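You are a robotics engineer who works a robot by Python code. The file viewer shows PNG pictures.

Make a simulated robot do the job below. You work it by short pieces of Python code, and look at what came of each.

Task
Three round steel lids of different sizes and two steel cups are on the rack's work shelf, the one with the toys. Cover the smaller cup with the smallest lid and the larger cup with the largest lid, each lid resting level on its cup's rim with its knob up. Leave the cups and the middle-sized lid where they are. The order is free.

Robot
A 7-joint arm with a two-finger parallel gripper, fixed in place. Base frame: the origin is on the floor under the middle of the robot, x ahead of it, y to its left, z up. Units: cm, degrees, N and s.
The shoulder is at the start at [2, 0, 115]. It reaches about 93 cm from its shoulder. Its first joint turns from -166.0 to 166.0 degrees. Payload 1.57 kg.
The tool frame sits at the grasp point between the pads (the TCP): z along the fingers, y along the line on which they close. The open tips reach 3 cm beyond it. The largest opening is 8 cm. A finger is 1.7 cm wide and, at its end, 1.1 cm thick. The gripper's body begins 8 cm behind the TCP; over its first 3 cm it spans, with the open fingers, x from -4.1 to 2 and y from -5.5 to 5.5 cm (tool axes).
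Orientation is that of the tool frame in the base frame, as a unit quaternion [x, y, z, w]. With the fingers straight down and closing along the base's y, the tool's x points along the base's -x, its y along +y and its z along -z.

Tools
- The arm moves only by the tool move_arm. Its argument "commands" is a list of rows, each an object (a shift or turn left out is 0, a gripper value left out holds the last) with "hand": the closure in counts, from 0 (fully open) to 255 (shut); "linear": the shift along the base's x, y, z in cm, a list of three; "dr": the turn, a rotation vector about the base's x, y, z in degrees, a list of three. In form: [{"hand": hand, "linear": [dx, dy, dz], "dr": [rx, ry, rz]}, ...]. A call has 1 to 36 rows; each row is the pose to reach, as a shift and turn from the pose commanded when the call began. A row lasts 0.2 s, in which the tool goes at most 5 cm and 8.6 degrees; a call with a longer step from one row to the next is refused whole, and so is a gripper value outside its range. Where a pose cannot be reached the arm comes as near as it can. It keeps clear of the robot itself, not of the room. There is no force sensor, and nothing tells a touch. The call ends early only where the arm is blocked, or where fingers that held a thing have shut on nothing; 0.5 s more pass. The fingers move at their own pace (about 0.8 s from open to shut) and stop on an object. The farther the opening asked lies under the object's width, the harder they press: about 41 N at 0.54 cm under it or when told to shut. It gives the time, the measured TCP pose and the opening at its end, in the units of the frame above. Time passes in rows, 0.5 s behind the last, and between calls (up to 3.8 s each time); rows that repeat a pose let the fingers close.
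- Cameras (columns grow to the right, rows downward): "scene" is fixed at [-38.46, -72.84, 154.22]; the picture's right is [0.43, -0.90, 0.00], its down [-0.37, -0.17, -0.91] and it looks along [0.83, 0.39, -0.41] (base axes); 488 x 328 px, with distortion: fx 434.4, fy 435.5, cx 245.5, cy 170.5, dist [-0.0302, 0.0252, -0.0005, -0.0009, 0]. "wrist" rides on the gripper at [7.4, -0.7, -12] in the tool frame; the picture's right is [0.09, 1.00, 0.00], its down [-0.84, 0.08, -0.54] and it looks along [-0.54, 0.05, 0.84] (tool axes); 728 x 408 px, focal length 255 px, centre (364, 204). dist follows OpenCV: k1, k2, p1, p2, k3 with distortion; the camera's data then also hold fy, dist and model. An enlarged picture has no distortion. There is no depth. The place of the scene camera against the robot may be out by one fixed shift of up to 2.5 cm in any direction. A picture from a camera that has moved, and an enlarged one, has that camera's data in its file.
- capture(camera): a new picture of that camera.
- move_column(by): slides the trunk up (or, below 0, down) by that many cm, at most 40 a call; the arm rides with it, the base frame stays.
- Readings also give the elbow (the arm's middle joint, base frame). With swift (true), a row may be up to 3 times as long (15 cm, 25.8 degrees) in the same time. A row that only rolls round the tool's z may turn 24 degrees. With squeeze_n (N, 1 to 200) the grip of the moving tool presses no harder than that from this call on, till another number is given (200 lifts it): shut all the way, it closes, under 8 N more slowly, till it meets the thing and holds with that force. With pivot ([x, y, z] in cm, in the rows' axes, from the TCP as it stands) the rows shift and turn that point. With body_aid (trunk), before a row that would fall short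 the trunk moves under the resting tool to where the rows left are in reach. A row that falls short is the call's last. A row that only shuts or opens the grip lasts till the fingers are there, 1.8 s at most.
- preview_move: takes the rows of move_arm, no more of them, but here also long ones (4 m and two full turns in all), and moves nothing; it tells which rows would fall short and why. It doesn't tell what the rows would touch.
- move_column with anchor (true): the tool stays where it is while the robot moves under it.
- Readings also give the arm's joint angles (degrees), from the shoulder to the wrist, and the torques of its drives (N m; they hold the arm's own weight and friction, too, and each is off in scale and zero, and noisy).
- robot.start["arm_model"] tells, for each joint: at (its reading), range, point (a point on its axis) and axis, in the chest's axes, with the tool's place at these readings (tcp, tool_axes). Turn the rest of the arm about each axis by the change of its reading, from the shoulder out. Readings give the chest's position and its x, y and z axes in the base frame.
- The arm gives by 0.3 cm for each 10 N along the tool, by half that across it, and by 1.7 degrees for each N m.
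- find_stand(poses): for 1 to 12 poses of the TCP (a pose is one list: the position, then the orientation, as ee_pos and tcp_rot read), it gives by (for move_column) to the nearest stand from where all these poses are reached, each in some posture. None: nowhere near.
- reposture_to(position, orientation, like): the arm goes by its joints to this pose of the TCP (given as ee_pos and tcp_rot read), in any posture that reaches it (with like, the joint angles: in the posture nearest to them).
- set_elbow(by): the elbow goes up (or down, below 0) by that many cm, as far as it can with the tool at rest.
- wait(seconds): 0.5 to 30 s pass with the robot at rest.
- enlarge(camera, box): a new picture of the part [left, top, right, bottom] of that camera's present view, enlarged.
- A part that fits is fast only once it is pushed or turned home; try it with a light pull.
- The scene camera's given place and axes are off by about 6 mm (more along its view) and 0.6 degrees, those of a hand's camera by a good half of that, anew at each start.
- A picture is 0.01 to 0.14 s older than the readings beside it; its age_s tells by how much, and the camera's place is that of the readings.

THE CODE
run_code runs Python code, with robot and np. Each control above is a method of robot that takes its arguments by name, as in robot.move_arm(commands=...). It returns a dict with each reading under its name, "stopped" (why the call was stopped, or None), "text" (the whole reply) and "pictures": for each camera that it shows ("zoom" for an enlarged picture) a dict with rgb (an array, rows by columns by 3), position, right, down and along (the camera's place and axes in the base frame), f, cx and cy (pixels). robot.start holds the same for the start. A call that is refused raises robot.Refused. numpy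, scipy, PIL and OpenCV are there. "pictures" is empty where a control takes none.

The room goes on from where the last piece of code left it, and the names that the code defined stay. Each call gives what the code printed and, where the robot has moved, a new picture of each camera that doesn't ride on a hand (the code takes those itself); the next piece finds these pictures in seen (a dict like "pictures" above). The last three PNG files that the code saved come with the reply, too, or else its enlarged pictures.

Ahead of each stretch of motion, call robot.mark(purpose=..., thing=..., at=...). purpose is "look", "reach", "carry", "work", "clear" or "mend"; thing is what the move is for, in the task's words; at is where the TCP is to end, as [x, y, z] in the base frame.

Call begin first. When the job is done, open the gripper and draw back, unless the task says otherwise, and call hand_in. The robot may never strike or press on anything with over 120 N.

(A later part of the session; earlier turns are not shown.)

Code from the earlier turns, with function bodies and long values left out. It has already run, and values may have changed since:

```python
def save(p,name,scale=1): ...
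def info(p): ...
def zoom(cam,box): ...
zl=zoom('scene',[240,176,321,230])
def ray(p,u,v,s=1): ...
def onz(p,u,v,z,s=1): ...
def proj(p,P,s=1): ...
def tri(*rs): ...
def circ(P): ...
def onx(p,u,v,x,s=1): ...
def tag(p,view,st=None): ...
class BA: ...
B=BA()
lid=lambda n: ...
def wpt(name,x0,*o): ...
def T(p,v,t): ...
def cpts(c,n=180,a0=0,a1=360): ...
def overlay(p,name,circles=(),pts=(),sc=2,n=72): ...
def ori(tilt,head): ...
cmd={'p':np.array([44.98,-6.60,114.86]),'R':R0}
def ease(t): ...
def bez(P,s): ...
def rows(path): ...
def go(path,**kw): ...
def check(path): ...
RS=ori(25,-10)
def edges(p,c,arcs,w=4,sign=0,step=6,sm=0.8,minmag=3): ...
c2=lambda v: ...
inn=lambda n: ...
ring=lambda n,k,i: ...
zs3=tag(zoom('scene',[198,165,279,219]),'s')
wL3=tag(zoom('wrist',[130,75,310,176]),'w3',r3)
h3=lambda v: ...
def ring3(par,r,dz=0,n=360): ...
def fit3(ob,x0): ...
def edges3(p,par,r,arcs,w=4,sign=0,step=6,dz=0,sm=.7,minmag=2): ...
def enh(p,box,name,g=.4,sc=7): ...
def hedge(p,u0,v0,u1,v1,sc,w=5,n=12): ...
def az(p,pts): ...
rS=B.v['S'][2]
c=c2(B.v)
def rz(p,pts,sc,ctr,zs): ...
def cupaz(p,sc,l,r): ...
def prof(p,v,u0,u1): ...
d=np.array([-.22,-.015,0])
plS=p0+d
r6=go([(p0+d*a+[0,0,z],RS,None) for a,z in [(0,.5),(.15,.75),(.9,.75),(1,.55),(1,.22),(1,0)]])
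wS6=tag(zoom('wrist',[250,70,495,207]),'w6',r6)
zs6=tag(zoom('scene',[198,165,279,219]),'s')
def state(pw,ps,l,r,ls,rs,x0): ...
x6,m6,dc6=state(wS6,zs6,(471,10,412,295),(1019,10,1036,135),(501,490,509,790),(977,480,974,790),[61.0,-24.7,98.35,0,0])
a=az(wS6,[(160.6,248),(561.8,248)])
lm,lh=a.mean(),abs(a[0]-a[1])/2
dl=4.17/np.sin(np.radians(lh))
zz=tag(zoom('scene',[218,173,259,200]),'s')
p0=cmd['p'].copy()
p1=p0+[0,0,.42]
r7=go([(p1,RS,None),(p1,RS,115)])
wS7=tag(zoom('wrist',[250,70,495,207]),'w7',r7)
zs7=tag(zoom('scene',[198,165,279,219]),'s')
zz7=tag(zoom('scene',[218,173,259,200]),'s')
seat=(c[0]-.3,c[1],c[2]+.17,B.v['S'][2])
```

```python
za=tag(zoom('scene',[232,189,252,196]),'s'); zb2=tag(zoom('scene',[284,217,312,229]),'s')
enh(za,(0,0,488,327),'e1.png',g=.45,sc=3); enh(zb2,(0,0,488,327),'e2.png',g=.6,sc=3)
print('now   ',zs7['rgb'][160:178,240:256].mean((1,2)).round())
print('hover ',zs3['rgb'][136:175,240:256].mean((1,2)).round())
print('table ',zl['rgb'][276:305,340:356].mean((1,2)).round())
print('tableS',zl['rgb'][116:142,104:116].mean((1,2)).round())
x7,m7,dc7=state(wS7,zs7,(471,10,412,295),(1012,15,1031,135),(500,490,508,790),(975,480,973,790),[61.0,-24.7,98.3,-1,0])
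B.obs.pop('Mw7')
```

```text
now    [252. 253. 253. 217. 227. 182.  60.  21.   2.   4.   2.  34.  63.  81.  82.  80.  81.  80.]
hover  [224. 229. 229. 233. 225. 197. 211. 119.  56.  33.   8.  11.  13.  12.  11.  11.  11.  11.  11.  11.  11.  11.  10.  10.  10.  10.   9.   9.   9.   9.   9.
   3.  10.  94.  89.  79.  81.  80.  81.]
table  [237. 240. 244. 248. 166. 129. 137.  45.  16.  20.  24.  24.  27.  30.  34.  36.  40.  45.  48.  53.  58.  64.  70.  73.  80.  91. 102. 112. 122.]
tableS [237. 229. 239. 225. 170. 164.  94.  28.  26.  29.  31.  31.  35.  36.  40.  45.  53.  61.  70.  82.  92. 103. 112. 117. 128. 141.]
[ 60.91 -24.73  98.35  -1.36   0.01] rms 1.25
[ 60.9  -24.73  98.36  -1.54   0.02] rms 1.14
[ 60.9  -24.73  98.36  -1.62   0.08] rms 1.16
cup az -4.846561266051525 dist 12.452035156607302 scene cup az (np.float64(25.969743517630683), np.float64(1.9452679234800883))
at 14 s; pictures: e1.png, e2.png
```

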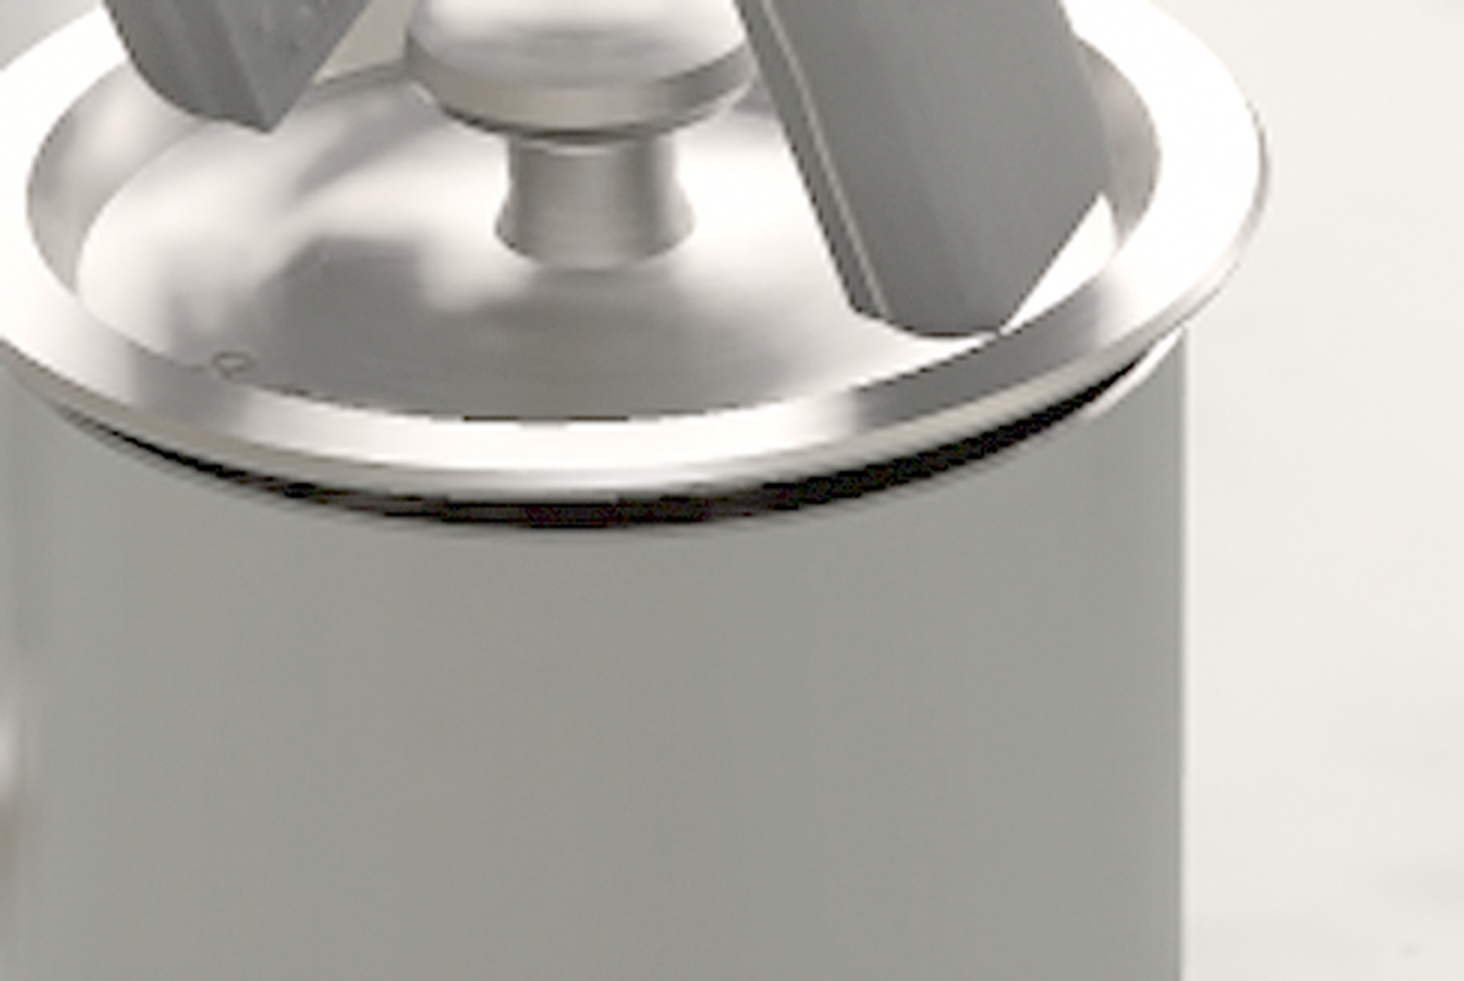

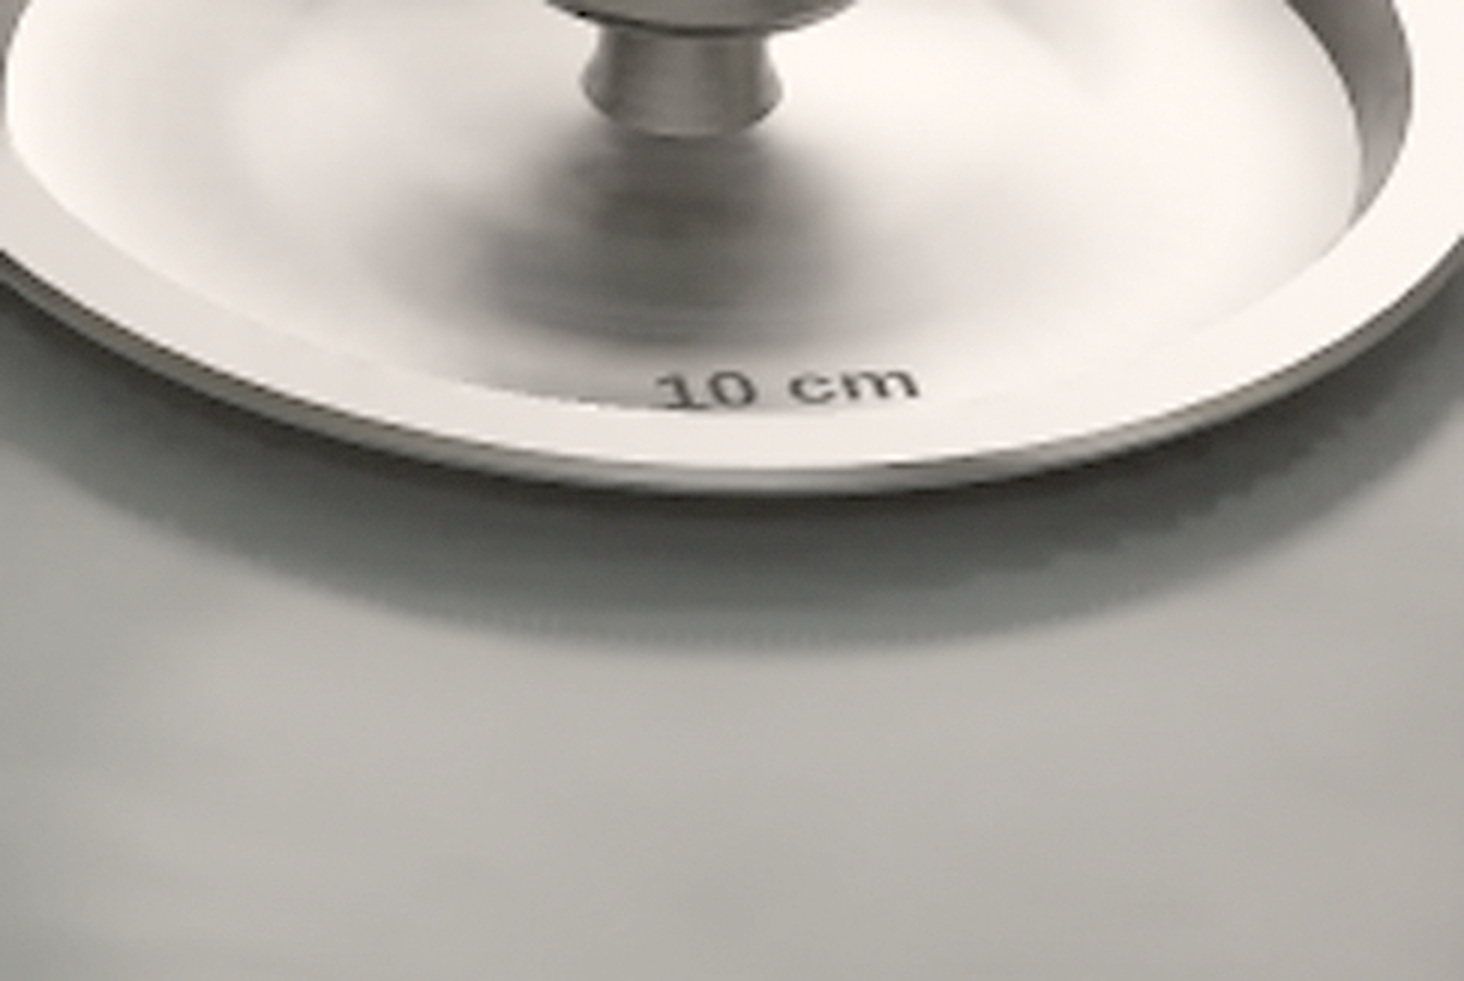

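```python
B.var('kL',[91.9,1.25,91.65,1.32,90.45,.62])
B.circle('kL0',wL3,[(585,487),(660,445),(814,560),(755,601)],2,ring('L','kL',0),1.5)
B.circle('kL1',wL3,[(660,428),(823,545)],2,ring('L','kL',1),1.5)
B.circle('kL1s',zl,[(946,619),(1031,667),(1116,624)],3,ring('L','kL',1),1)
B.circle('kL2',wL3,[(725,407),(794,460)],2,ring('L','kL',2),1.5)
B.circle('kL2s',zl,[(987,688),(1026,709),(1066,690)],3,ring('L','kL',2),1)
B.solve(False); print(B.v['kL'].round(2),B.v['L'].round(2),B.v['zl'],B.v['kS'].round(2))
RL=ori(28,-39)
kz=B.v['kL'][2]+.08
gL=np.array([B.v['L'][0],B.v['L'][1],kz])-RL.apply([0,0,2.25]); preL=gL+[-.5,.5,3.5]
p0=cmd['p'].copy(); up=p0+[-.3,0,3.0]
robot.mark(purpose='reach',thing='largest lid',at=[float(x) for x in gL])
N=14; path=[]
for i in range(1,N+1):
    s=ease(i/N); a=ease((s-.15)/.75)
    path.append((bez([p0,p0+[-.5,0,6],p0+[0,-1,6.5],preL+[-1,1.5,9],preL],s),ori(25+3*a,-10-29*a),115-12*a))
for p,R,h in path:
    t=p+R.apply([.8,0,3]); print(t.round(1),round(float(np.hypot(t[0]-60.9,t[1]+24.7)),1),(p+R.apply([7.4,-1.2,-12])).round(1),(p+R.apply([0,0,-22.5])).round(1))
print(robot.preview_move(commands=rows(path))['text'])
ok=True
for p,R,h in path:
    for sg in (-1,1):
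        t=p+R.apply([.8,sg*2.7,3]); d=np.hypot(t[0]-60.9,t[1]+24.7)
        if d<2.2 and t[2]<100.5: ok=False
        if 3.0<d<5.5 and t[2]<99.5: ok=False
assert ok
r8=go(path)
B.var('pose_w8',[0]*6,[.06]*3+[.1]*3)
w8=tag(robot.capture(camera='wrist')['pictures']['wrist'],'w8',r8)
wL8=tag(zoom('wrist',[265,70,475,188]),'w8',r8)
zb8=tag(zoom('scene',[275,185,365,250]),'s')
overlay(w8,'o1.png',[lid('L')(B.v),lid('M')(B.v),B.v['C']]); overlay(wL8,'o2.png',[lid('L')(B.v),ring('L','kL',1)(B.v)]); overlay(zb8,'o3.png',[lid('L')(B.v),B.v['C']],sc=3,n=25)
```

```text
[91.84  1.29 91.62  1.34 90.43  0.64] [ 65.72 -40.72   5.16] [90.73191373] [91.81  1.09 91.57  1.14 90.36  0.62 90.17  3.22]
[ 60.7 -24.6  98.4] 0.2 [ 48.3 -23.6 109.2] [ 50.8 -22.9 121.9]
[ 60.6 -24.6  99.3] 0.3 [ 48.3 -23.7 110.1] [ 50.7 -22.9 122.8]
[ 60.6 -24.7 100.5] 0.3 [ 48.2 -23.8 111.3] [ 50.7 -23.  123.9]
[ 60.6 -25.1 101.6] 0.5 [ 48.3 -24.1 112.4] [ 50.7 -23.3 125.1]
[ 60.8 -25.9 102.6] 1.3 [ 48.4 -24.4 113.3] [ 50.9 -23.7 126. ]
[ 61.1 -27.4 103.1] 2.7 [ 48.9 -24.9 113.7] [ 51.2 -24.3 126.4]
[ 61.7 -29.5 103.1] 4.8 [ 49.7 -25.6 113.6] [ 51.9 -25.3 126.3]
[ 62.4 -32.  102.5] 7.4 [ 50.7 -26.8 112.8] [ 52.9 -26.7 125.5]
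[ 63.1 -34.6 101.3] 10.1 [ 51.9 -28.3 111.5] [ 54.  -28.3 124.3]
[ 63.8 -36.8  99.7] 12.5 [ 52.9 -29.9 109.9] [ 54.9 -30.  122.6]
[ 64.3 -38.5  97.8] 14.2 [ 53.6 -31.4 108. ] [ 55.6 -31.4 120.7]
[ 64.7 -39.5  96. ] 15.3 [ 53.9 -32.3 106.2] [ 55.9 -32.4 118.9]
[ 64.9 -39.9  94.7] 15.7 [ 54.1 -32.7 104.8] [ 56.1 -32.8 117.6]
[ 64.9 -40.   94.2] 15.8 [ 54.2 -32.8 104.3] [ 56.2 -32.9 117. ]
every row is in reach
time: 17.0
ee_pos: [64.47, -39.45, 97.1]
tcp_rot: [0.323, 0.915, -0.079, 0.228]
opening: 4.87
joint angles: [26.4, 58.3, -9.7, 62.5, 7.5, 32.0, 4.2]
joint torques: [0.42, -20.33, -0.29, -6.48, 0.05, -0.57, -0.09]
elbow: [31.04, -15.02, 131.0]
joints allow a turn about the tool's z of: [190.0, -210.0]
trunk travel left (down, up): [-33.0, 15.0]
chest position: [0.11, 0.01, 114.99]
chest axes: [[1.0, 0.0, -0.0001], [0.0, 1.0, 0.0], [0.0001, 0.0, 1.0]]
stopped None
cmd [ 64.4  -39.56  97.18] err [ 0.07  0.11 -0.08] [ 0.17 -0.04  0.15]
at 17 s; pictures: scene, o1.png, o2.png, o3.png
```

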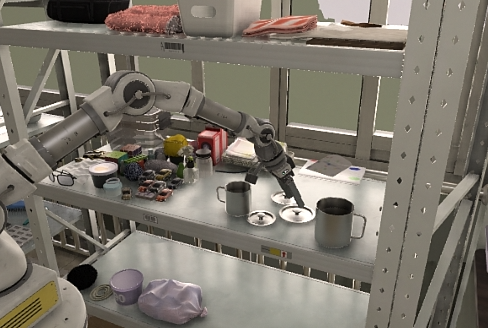

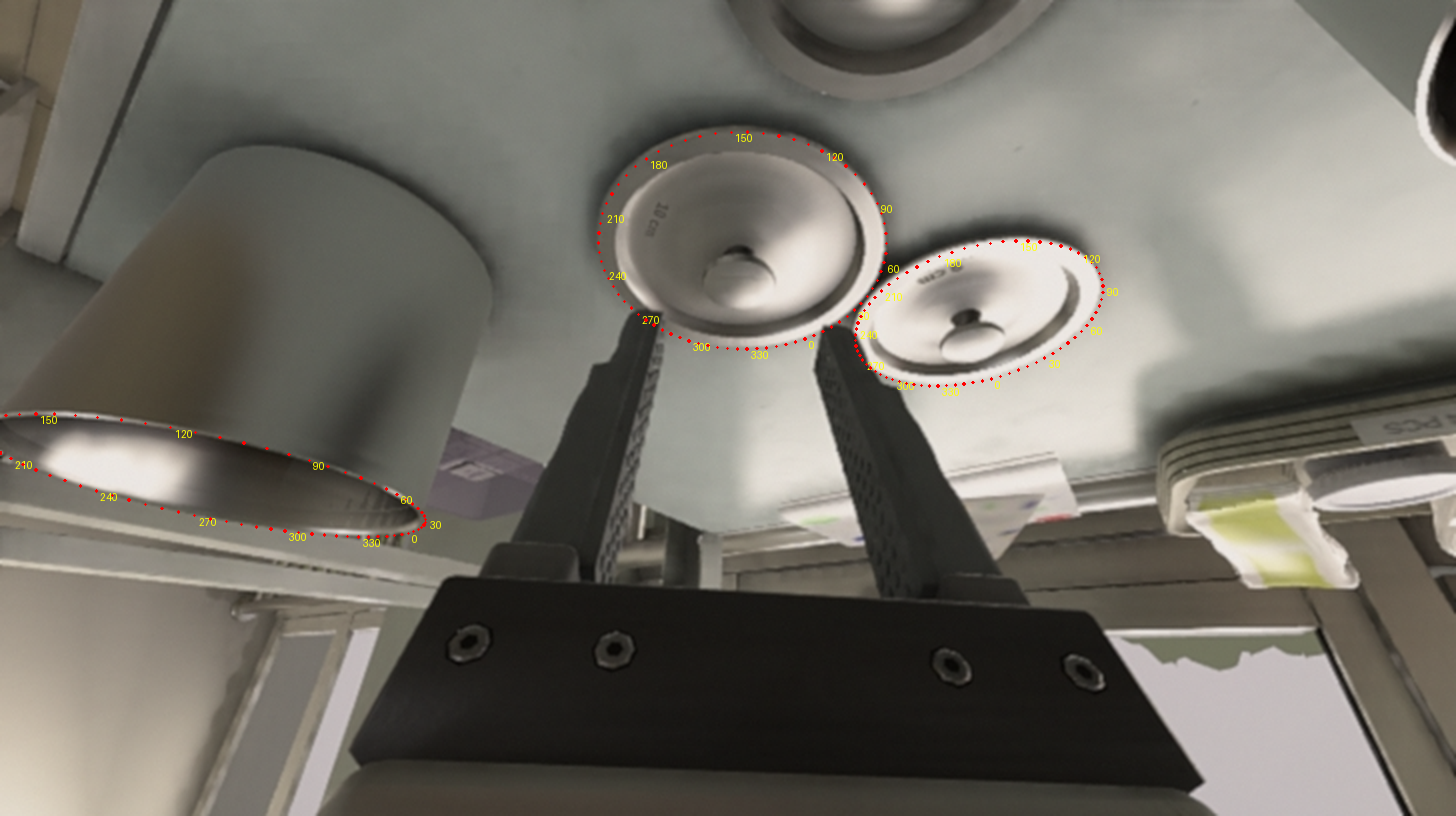

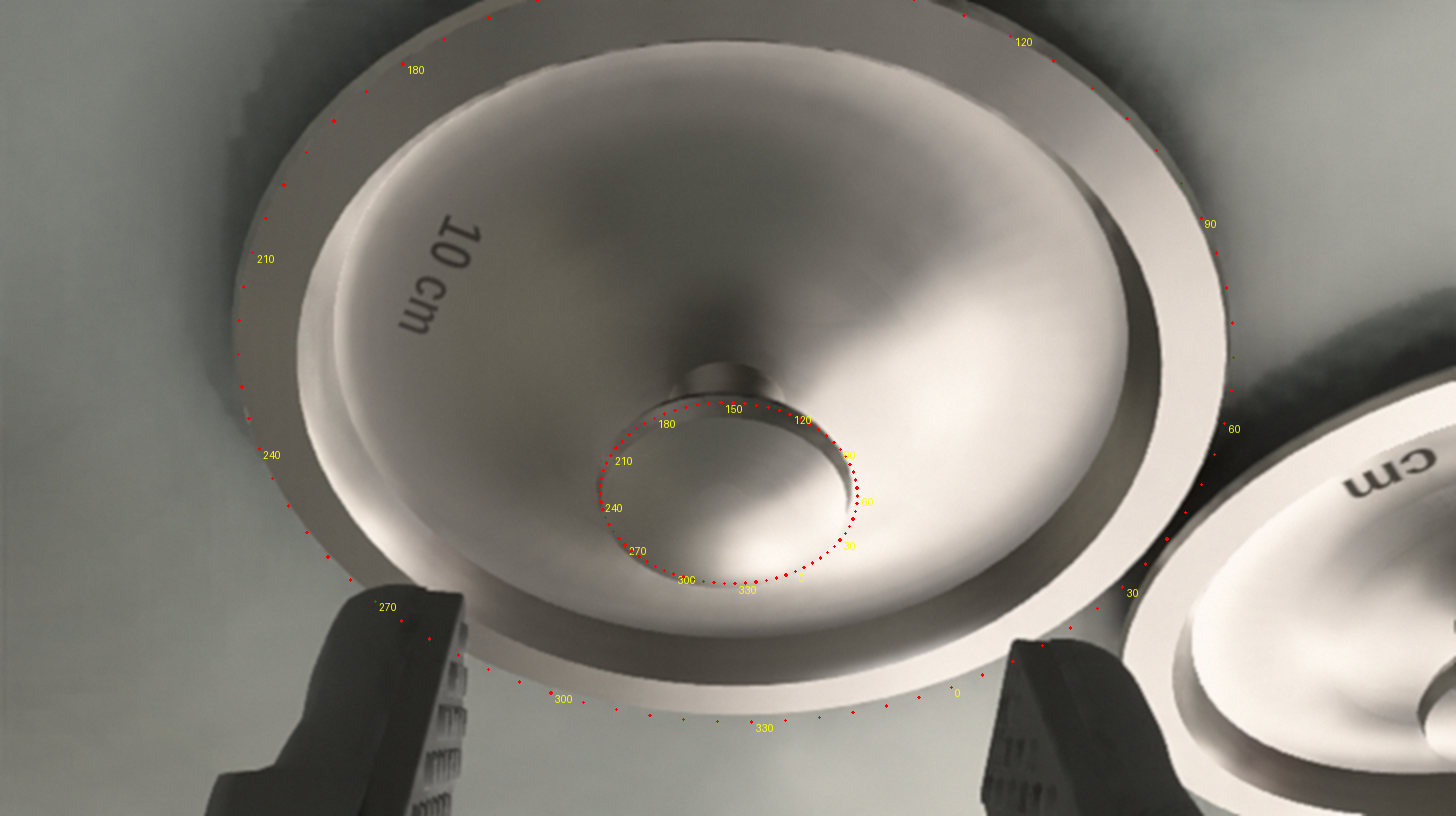

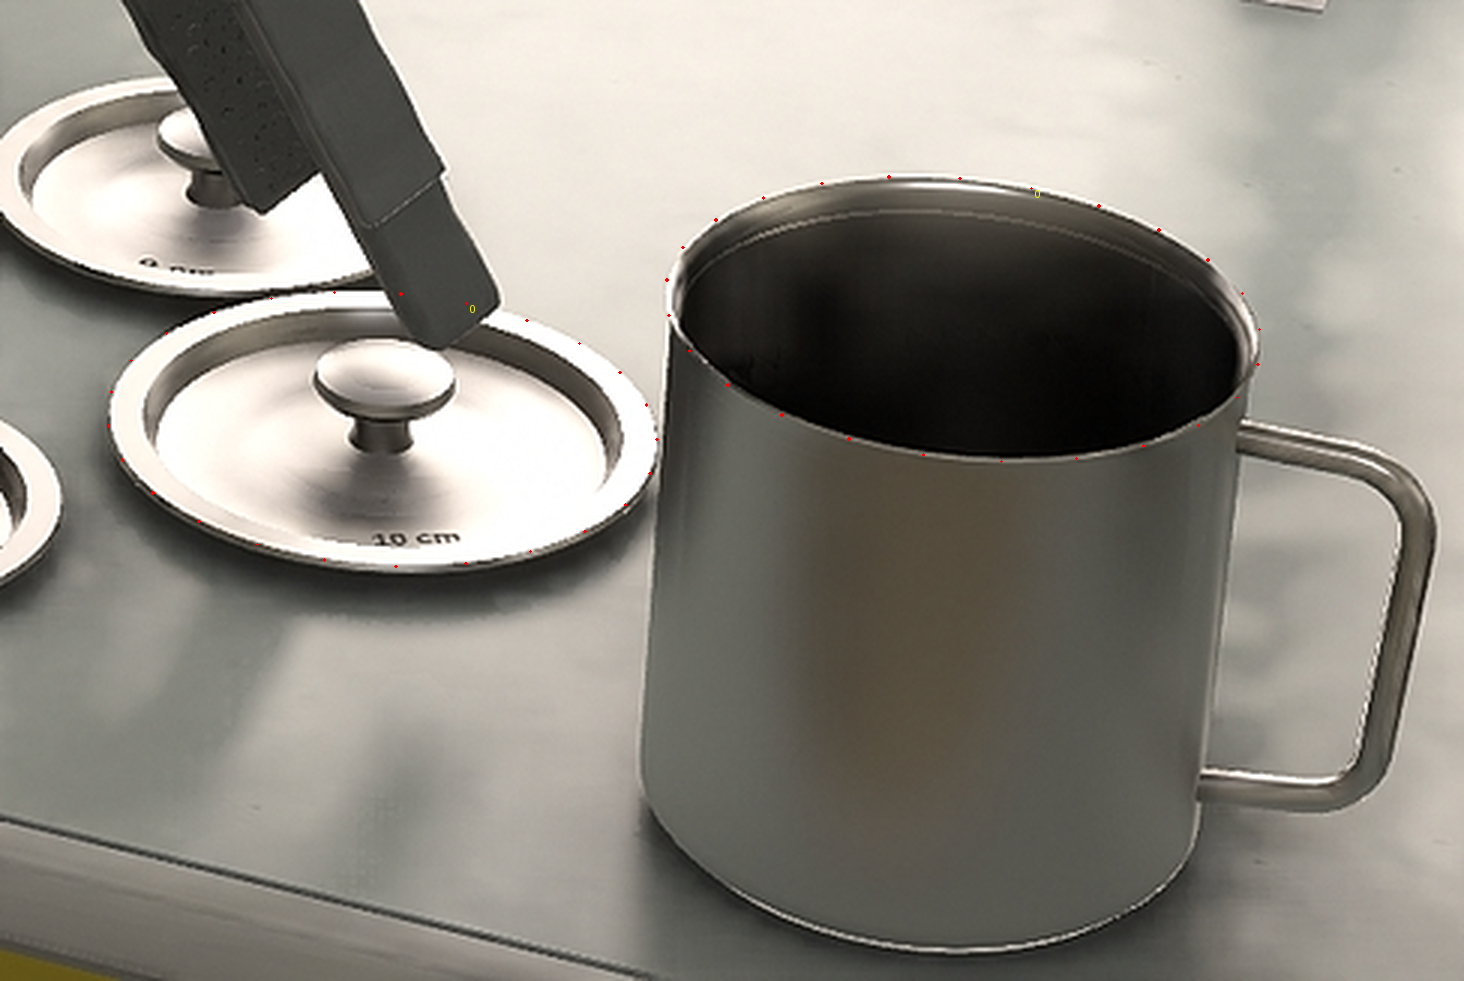

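```python
s8=tag(robot.capture(camera='scene')['pictures']['scene'],'s'); save(s8,'s8.png',3)
zs8=tag(zoom('scene',[208,175,289,229]),'s'); overlay(zs8,'o1.png',[(c[0]-.33,c[1],c[2],c[3])],sc=3,n=25)
wS8=tag(zoom('wrist',[345,0,545,112]),'w8',r8); save(wS8,'o2.png',2)
```

```text
at 17 s; pictures: s8.png, o1.png, o2.png
```

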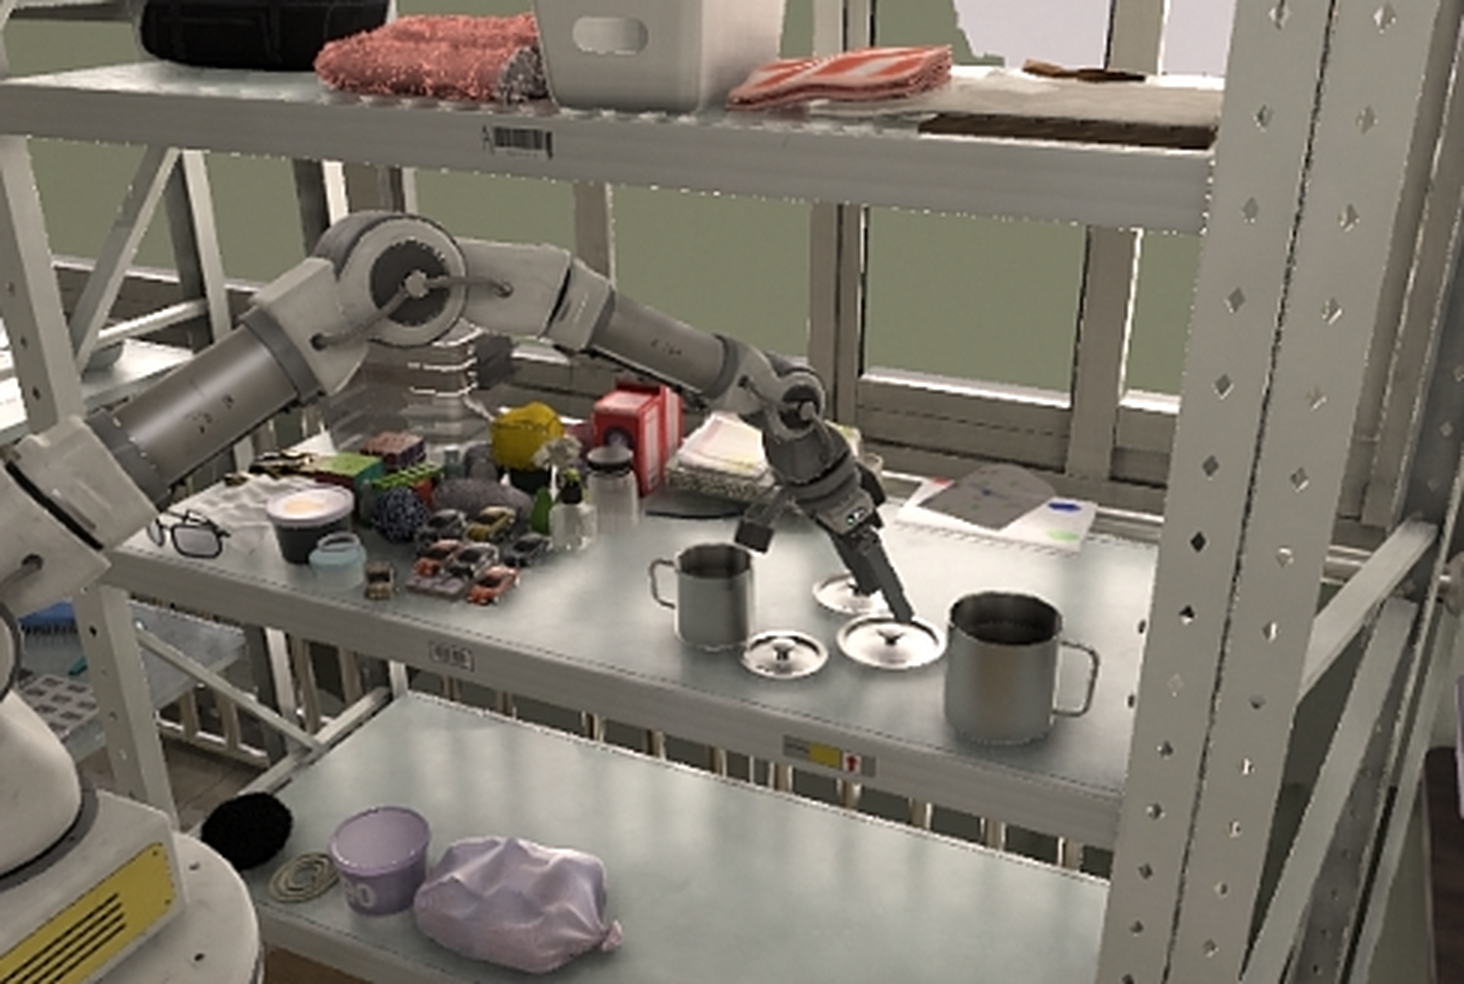

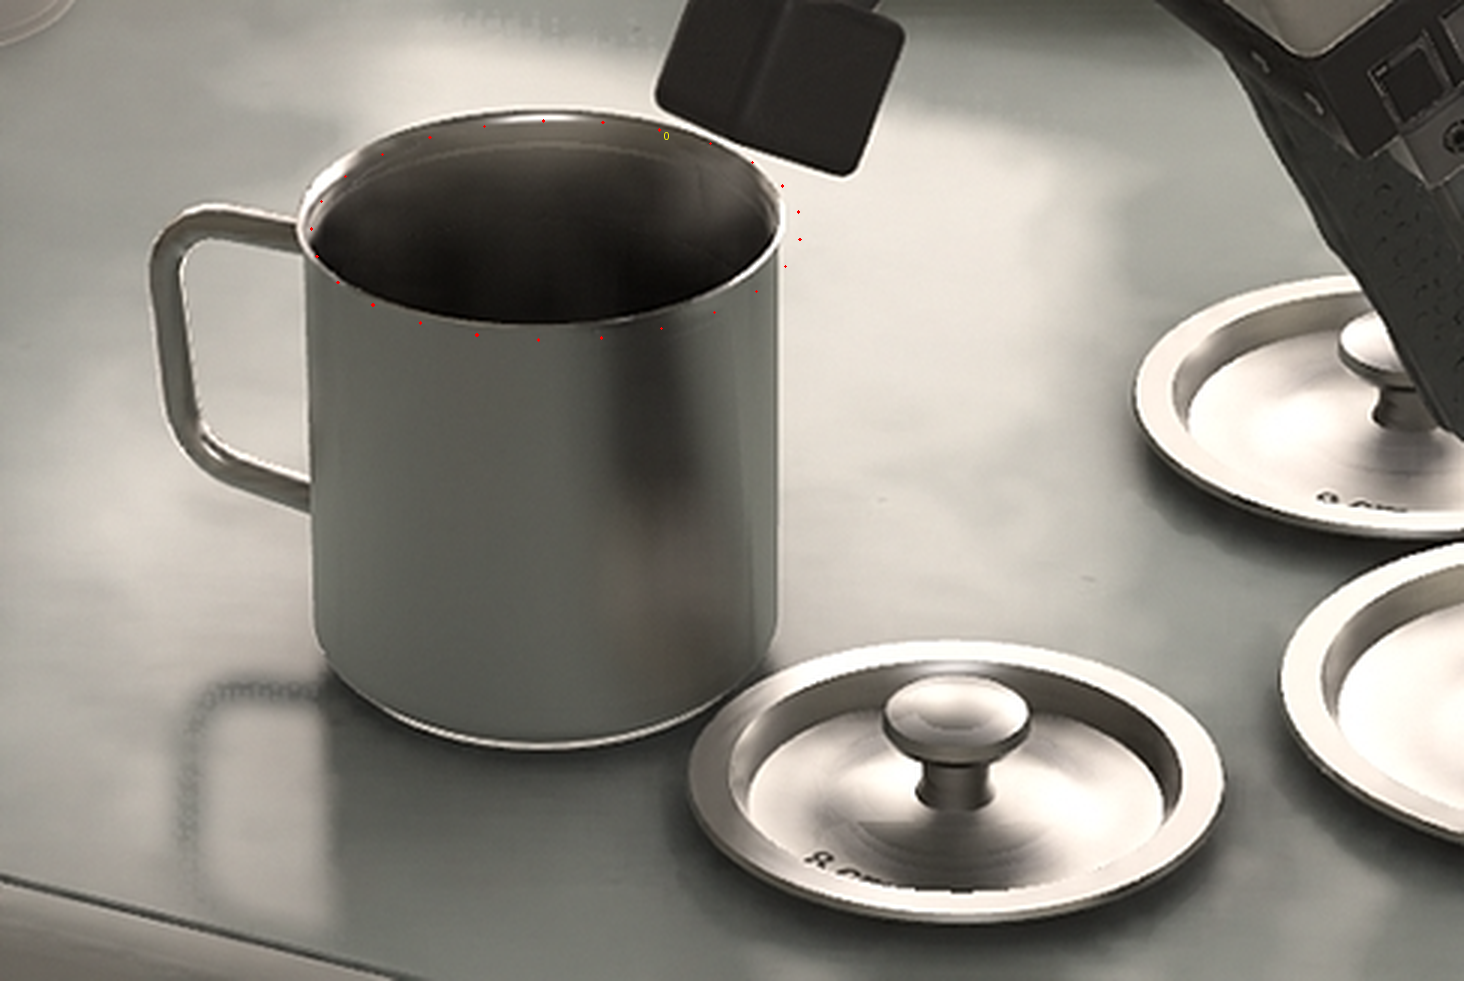

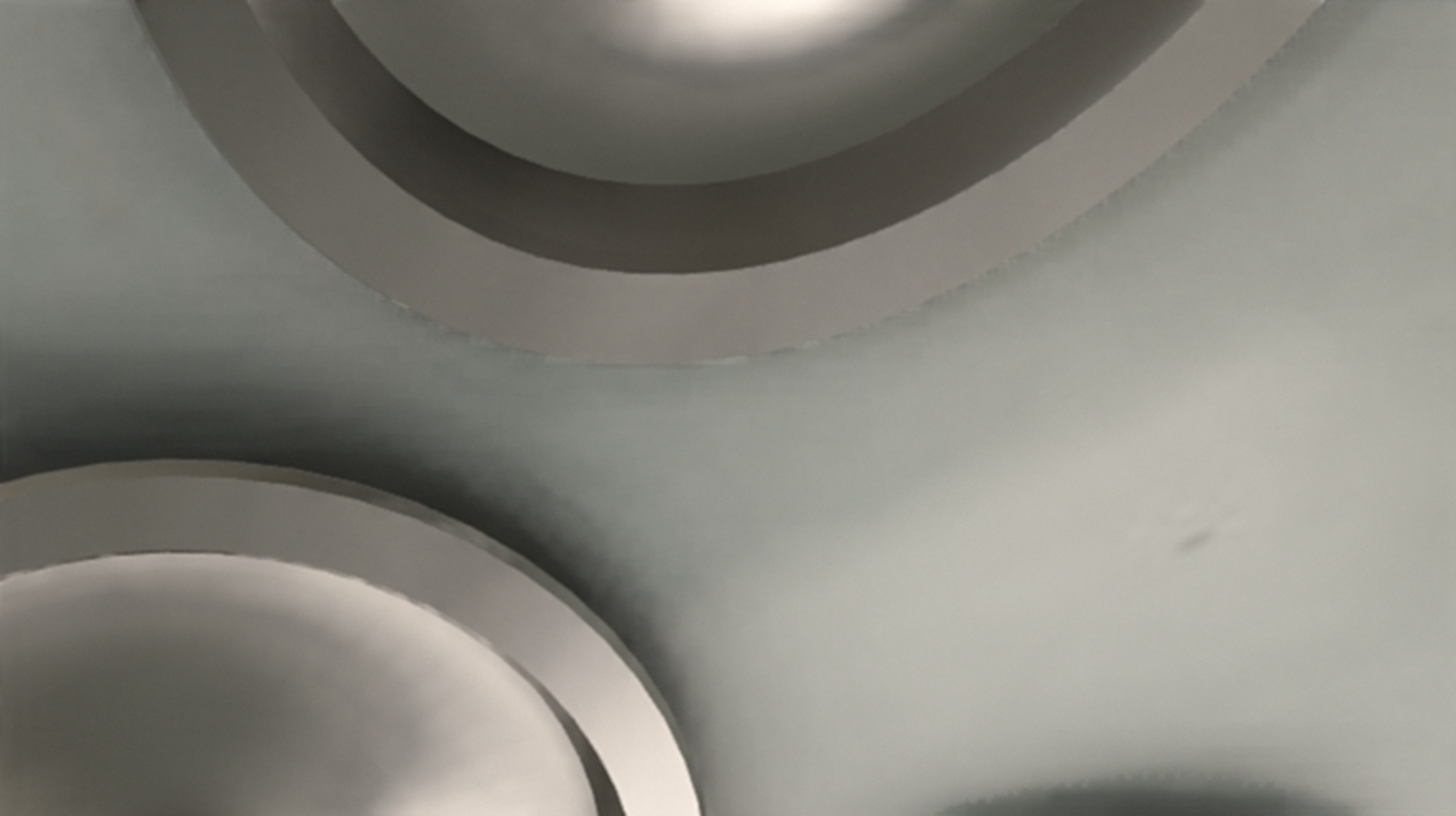

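```python
wC8=tag(zoom('wrist',[0,170,230,300]),'w8',r8)
B.circle('Lw8',wL8,edges(wL8,lid('L')(B.v),[(-40,0),(25,100)],w=7,sign=-1,step=10),1,lid('L'),1)
B.circle('Liw8',wL8,edges(wL8,inn('L')(B.v),[(-60,-10),(30,90)],w=7,sign=1,step=10),1,inn('L'),1)
B.circle('Liw8b',wL8,edges(wL8,inn('L')(B.v),[(200,265)],w=7,sign=-1,step=10),1,inn('L'),1)
B.circle('Liw8c',wL8,[(720,40),(550,66),(880,62)],2,inn('L'),1)
B.var('S2',[58,-34]); S2=lambda v:(*v['S2'],v['zl'][0],v['S'][2]); S2i=lambda v:(*v['S2'],v['zl'][0],v['S'][2]-v['fw'][0])
B.circle('S2s',zs8,[(690,775),(955,641),(1224,783),(955,916)],3,S2,1)
B.circle('S2w8',wS8,[(247,0),(400,190),(665,274),(950,196),(1203,0)],2,S2i,1)
B.var('c3',[61,-24.4]); c3=lambda v:(*v['c3'],v['c'][2],v['c'][3])
B.circle('c3s',zs8,[(297,220),(542,110),(786,219),(542,328)],3,c3,1)
B.solve(False)
for k in ('pose_w8','zl','L','kL','C','S2','c3'): print(k,B.v[k].round(2))
overlay(wC8,'o1.png',[B.v['C']])
e8=B.tool(w8)[0]-cmd['p']; print('true-cmd',e8.round(2))
gL=np.array([B.v['L'][0],B.v['L'][1],B.v['kL'][2]+.1])-RL.apply([0,0,2.25])-e8*[.8,.8,1]
p0=cmd['p'].copy(); N=5
path=[(bez([p0,gL+[-.1,.1,1.6],gL],ease(i/N)),RL,None) for i in range(1,N+1)]+[(gL,RL,255)]
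robot.mark(purpose='reach',thing='largest lid',at=[float(x) for x in gL])
r9=go(path,squeeze_n=25)
B.var('pose_w9',[0]*6,[.06]*3+[.1]*3)
w9=tag(robot.capture(camera='wrist')['pictures']['wrist'],'w9',r9)
wL9=tag(zoom('wrist',[250,80,495,217]),'w9',r9)
overlay(w9,'o2.png',[lid('L')(B.v),lid('M')(B.v),B.v['C'],S2(B.v),c3(B.v)]); overlay(wL9,'o3.png',[lid('L')(B.v),ring('L','kL',1)(B.v)])
```

```text
pose_w8 [ 0.01  0.04  0.07 -0.05 -0.13  0.02]
zl [90.7]
L [ 65.72 -40.74   5.16]
kL [91.82  1.29 91.58  1.34 90.39  0.64]
C [ 57.95 -53.06  99.83   4.87]
S2 [ 59.1  -32.36]
c3 [ 61.23 -24.3 ]
true-cmd [ 0.08  0.14 -0.02]
time: 19.5
ee_pos: [64.84, -40.37, 93.72]
tcp_rot: [0.325, 0.914, -0.08, 0.228]
opening: 2.54
joint angles: [27.1, 62.7, -9.3, 59.6, 7.7, 30.4, 4.0]
joint torques: [-0.15, -20.65, -0.01, -6.12, -0.02, -0.47, -0.09]
elbow: [31.57, -15.78, 128.43]
joints allow a turn about the tool's z of: [190.0, -210.0]
trunk travel left (down, up): [-33.0, 15.0]
chest position: [0.1, 0.01, 114.99]
chest axes: [[1.0, 0.0, 0.0], [0.0, 1.0, 0.0], [0.0, 0.0, 1.0]]
stopped None
cmd [ 64.83 -40.19  93.69] err [ 0.01 -0.18  0.03] [ 0.1  -0.05 -0.12]
at 20 s; pictures: scene, o1.png, o2.png, o3.png
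```

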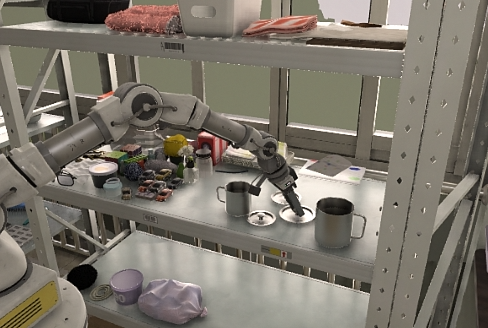

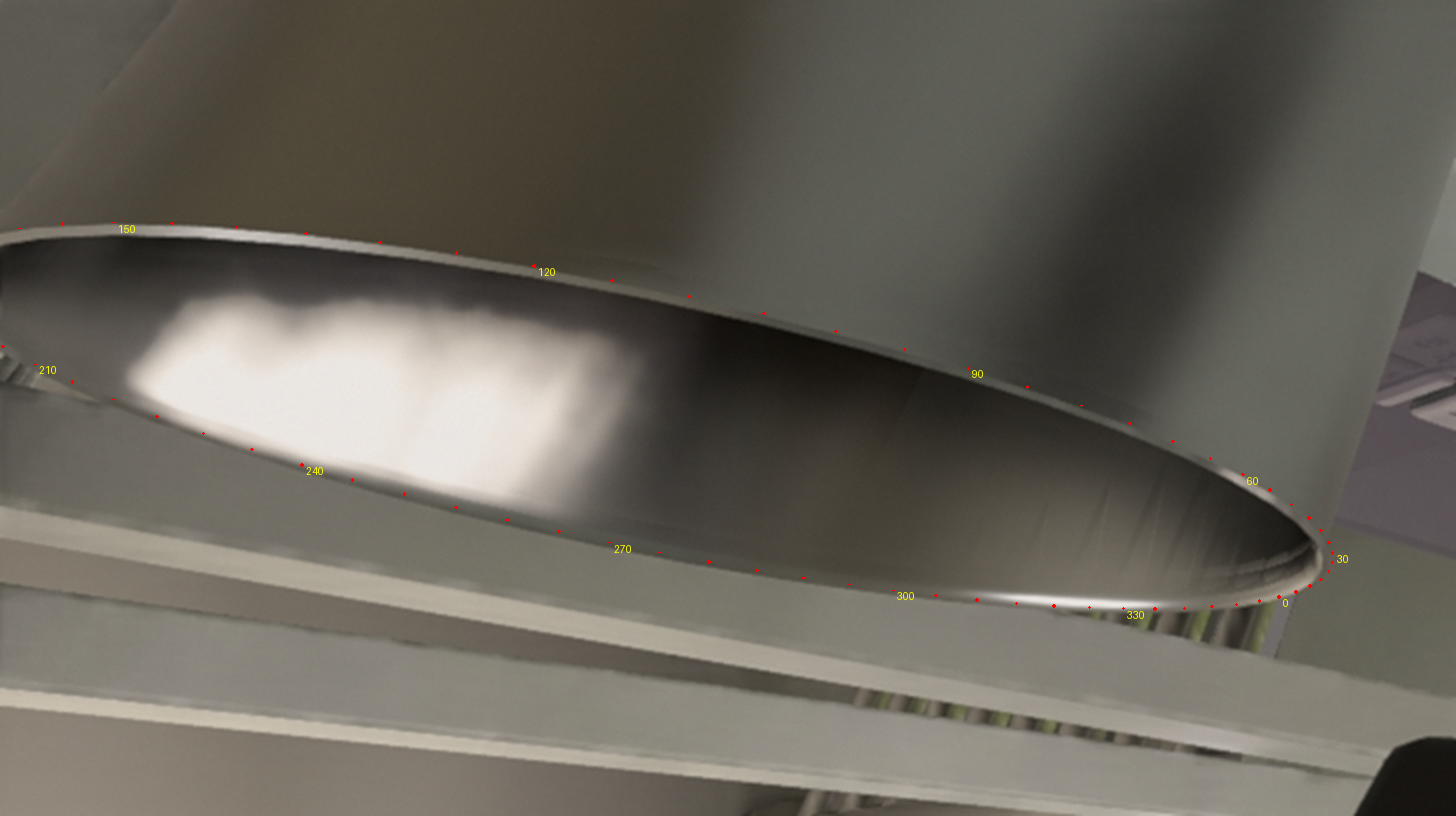

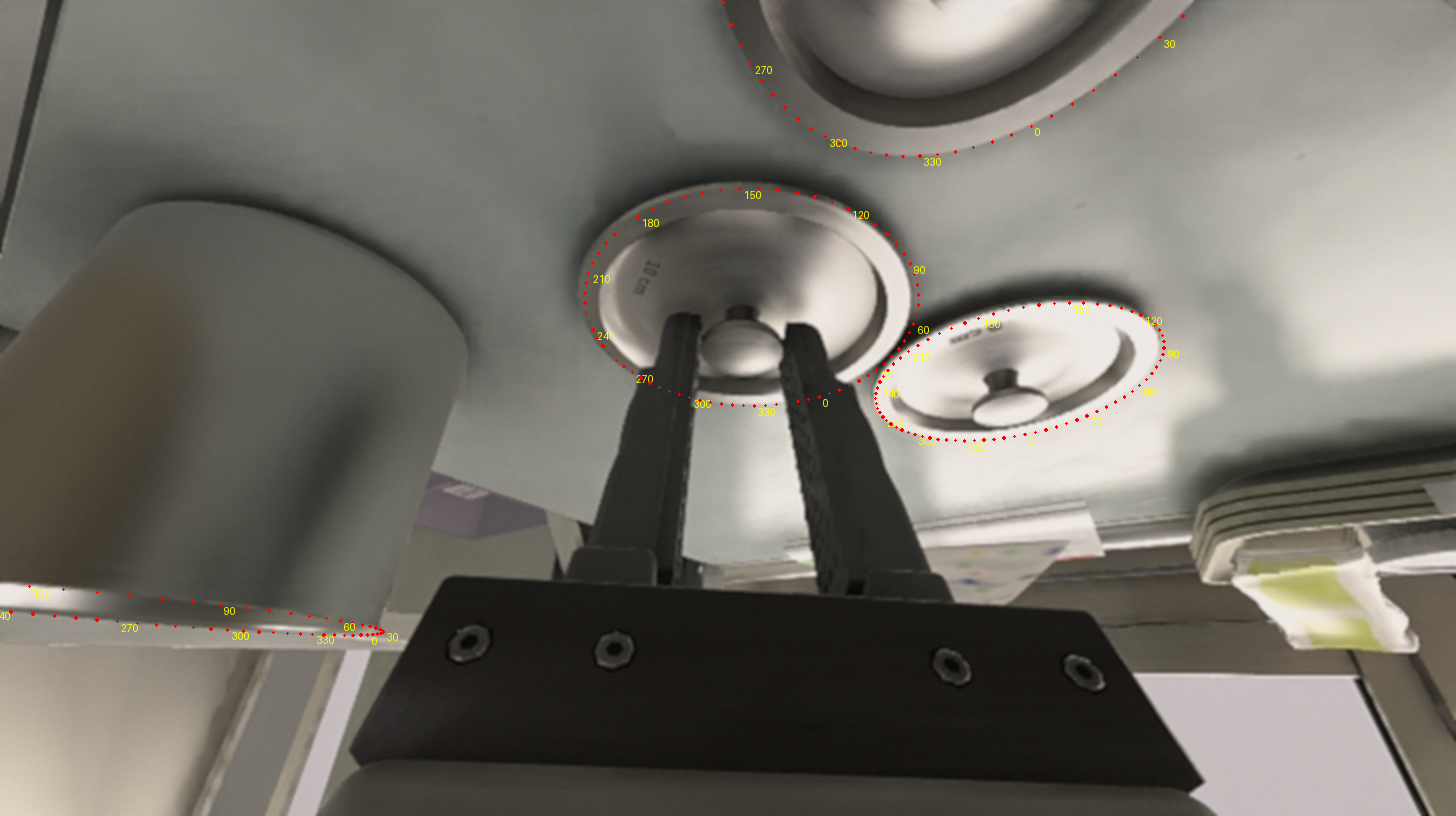

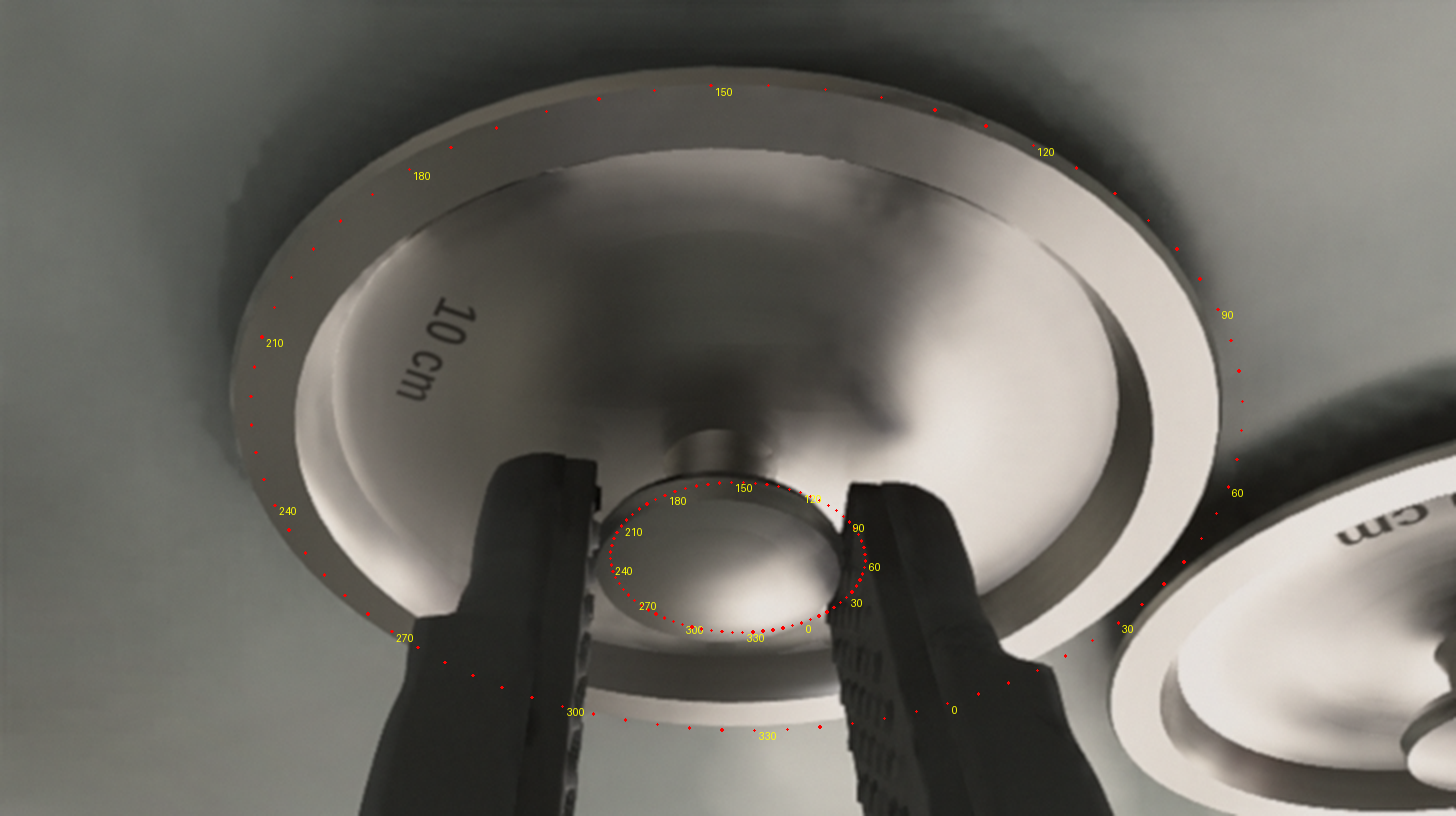

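```python
B.circle('Cw8',wC8,[(130,226),(530,268),(980,371),(1326,555),(1120,610),(600,545),(250,448)],2,lambda v:v['C'],2.0)
B.solve(False); print(B.v['C'].round(2))
rL=B.v['L'][2]; fw=B.v['fw'][0]
x9=fit3([(wL9,2,rL,0,[(720,82),(1217,410),(725,726),(1100,612),(330,585)]),(wL9,2,rL-fw,0,[(295,420),(720,148),(1153,430),(725,702),(500,189),(950,194),(380,585),(1070,590)])],[65.6,-40.9,90.7,0,0])
offL=np.array(r9['ee_pos'])-x9[:3]; print(offL)
C=B.v['C']; plL=np.array([C[0],C[1],C[2]+.55])+offL; hov=plL+[0,0,1.3]
p0=cmd['p'].copy(); N=14
path=[(bez([p0,p0+[0,0,11],p0+[-1,-1.5,16],hov+[.8,1.2,2.5],hov],ease(i/N)),RL,None) for i in range(1,N+1)]
ok=True
for p,_,_ in path:
    l=p-offL; gap=np.hypot(l[0]-C[0],l[1]-C[1])-10.1; h=l[2]-.7-C[2]; print(l.round(1),round(gap,1),round(h,1),(p+RL.apply([0,0,-22.5])).round(1)); ok&=(gap>2 or h>1.0)
pv=robot.preview_move(commands=rows(path))['text']; print(pv)
assert ok and 'every row' in pv
robot.mark(purpose='carry',thing='largest lid onto the larger cup',at=[float(x) for x in plL])
r10=go(path)
B.var('pose_w10',[0]*6,[.06]*3+[.1]*3)
w10=tag(robot.capture(camera='wrist')['pictures']['wrist'],'w10',r10)
wL10=tag(zoom('wrist',[230,50,515,210]),'w10',r10)
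zb10=tag(zoom('scene',[295,180,376,234]),'s')
l10=tuple(np.array(r10['ee_pos'])-offL)+(rL,)
overlay(w10,'o1.png',[l10,C,lid('M')(B.v)]); overlay(wL10,'o2.png',[l10,C]); overlay(zb10,'o3.png',[l10,C],sc=3,n=25)
```

```text
[ 57.93 -53.05  99.84   4.86]
[ 65.66 -40.95  90.58  -0.1    0.17] rms 0.81
[-0.81862381  0.58322189  3.13651922]
[ 65.7 -40.8  91.2] 4.4 -9.4 [ 56.6 -33.5 114.2]
[ 65.6 -40.8  92.9] 4.4 -7.7 [ 56.6 -33.6 115.9]
[ 65.5 -40.9  95.2] 4.2 -5.3 [ 56.5 -33.7 118.2]
[ 65.3 -41.3  97.8] 3.8 -2.7 [ 56.3 -34.1 120.8]
[ 64.9 -42.  100.2] 2.9 -0.3 [ 55.8 -34.8 123.2]
[ 64.1 -43.2 102.2] 1.5 1.6 [ 55.1 -36.  125.2]
[ 63.1 -44.9 103.4] -0.4 2.9 [ 54.  -37.6 126.4]
[ 61.8 -46.8 103.9] -2.8 3.4 [ 52.8 -39.6 126.9]
[ 60.6 -48.8 103.9] -5.1 3.3 [ 51.6 -41.6 126.9]
[ 59.5 -50.6 103.4] -7.2 2.9 [ 50.5 -43.4 126.4]
[ 58.7 -51.9 102.8] -8.7 2.3 [ 49.6 -44.7 125.8]
[ 58.2 -52.6 102.2] -9.6 1.7 [ 49.2 -45.4 125.2]
[ 58.  -53.  101.8] -10.0 1.3 [ 49.  -45.7 124.8]
[ 57.9 -53.  101.7] -10.1 1.1 [ 48.9 -45.8 124.7]
every row is in reach
time: 22.6
ee_pos: [57.21, -52.35, 104.61]
tcp_rot: [0.325, 0.914, -0.08, 0.228]
opening: 2.54
joint angles: [42.2, 57.3, -5.2, 50.4, 9.8, 44.8, -10.1]
joint torques: [-0.2, -21.35, 0.66, -6.58, 0.05, -0.58, -0.03]
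elbow: [25.68, -21.78, 131.62]
joints allow a turn about the tool's z of: [200.0, -180.0]
trunk travel left (down, up): [-33.0, 15.0]
chest position: [0.11, -0.0, 114.99]
chest axes: [[1.0, 0.0, -0.0001], [0.0, 1.0, 0.0001], [0.0001, -0.0001, 1.0]]
stopped None
cmd [ 57.11 -52.47 104.83] err [ 0.1   0.12 -0.22] [ 0.1  -0.05 -0.12]
at 23 s; pictures: scene, o1.png, o2.png, o3.png
```

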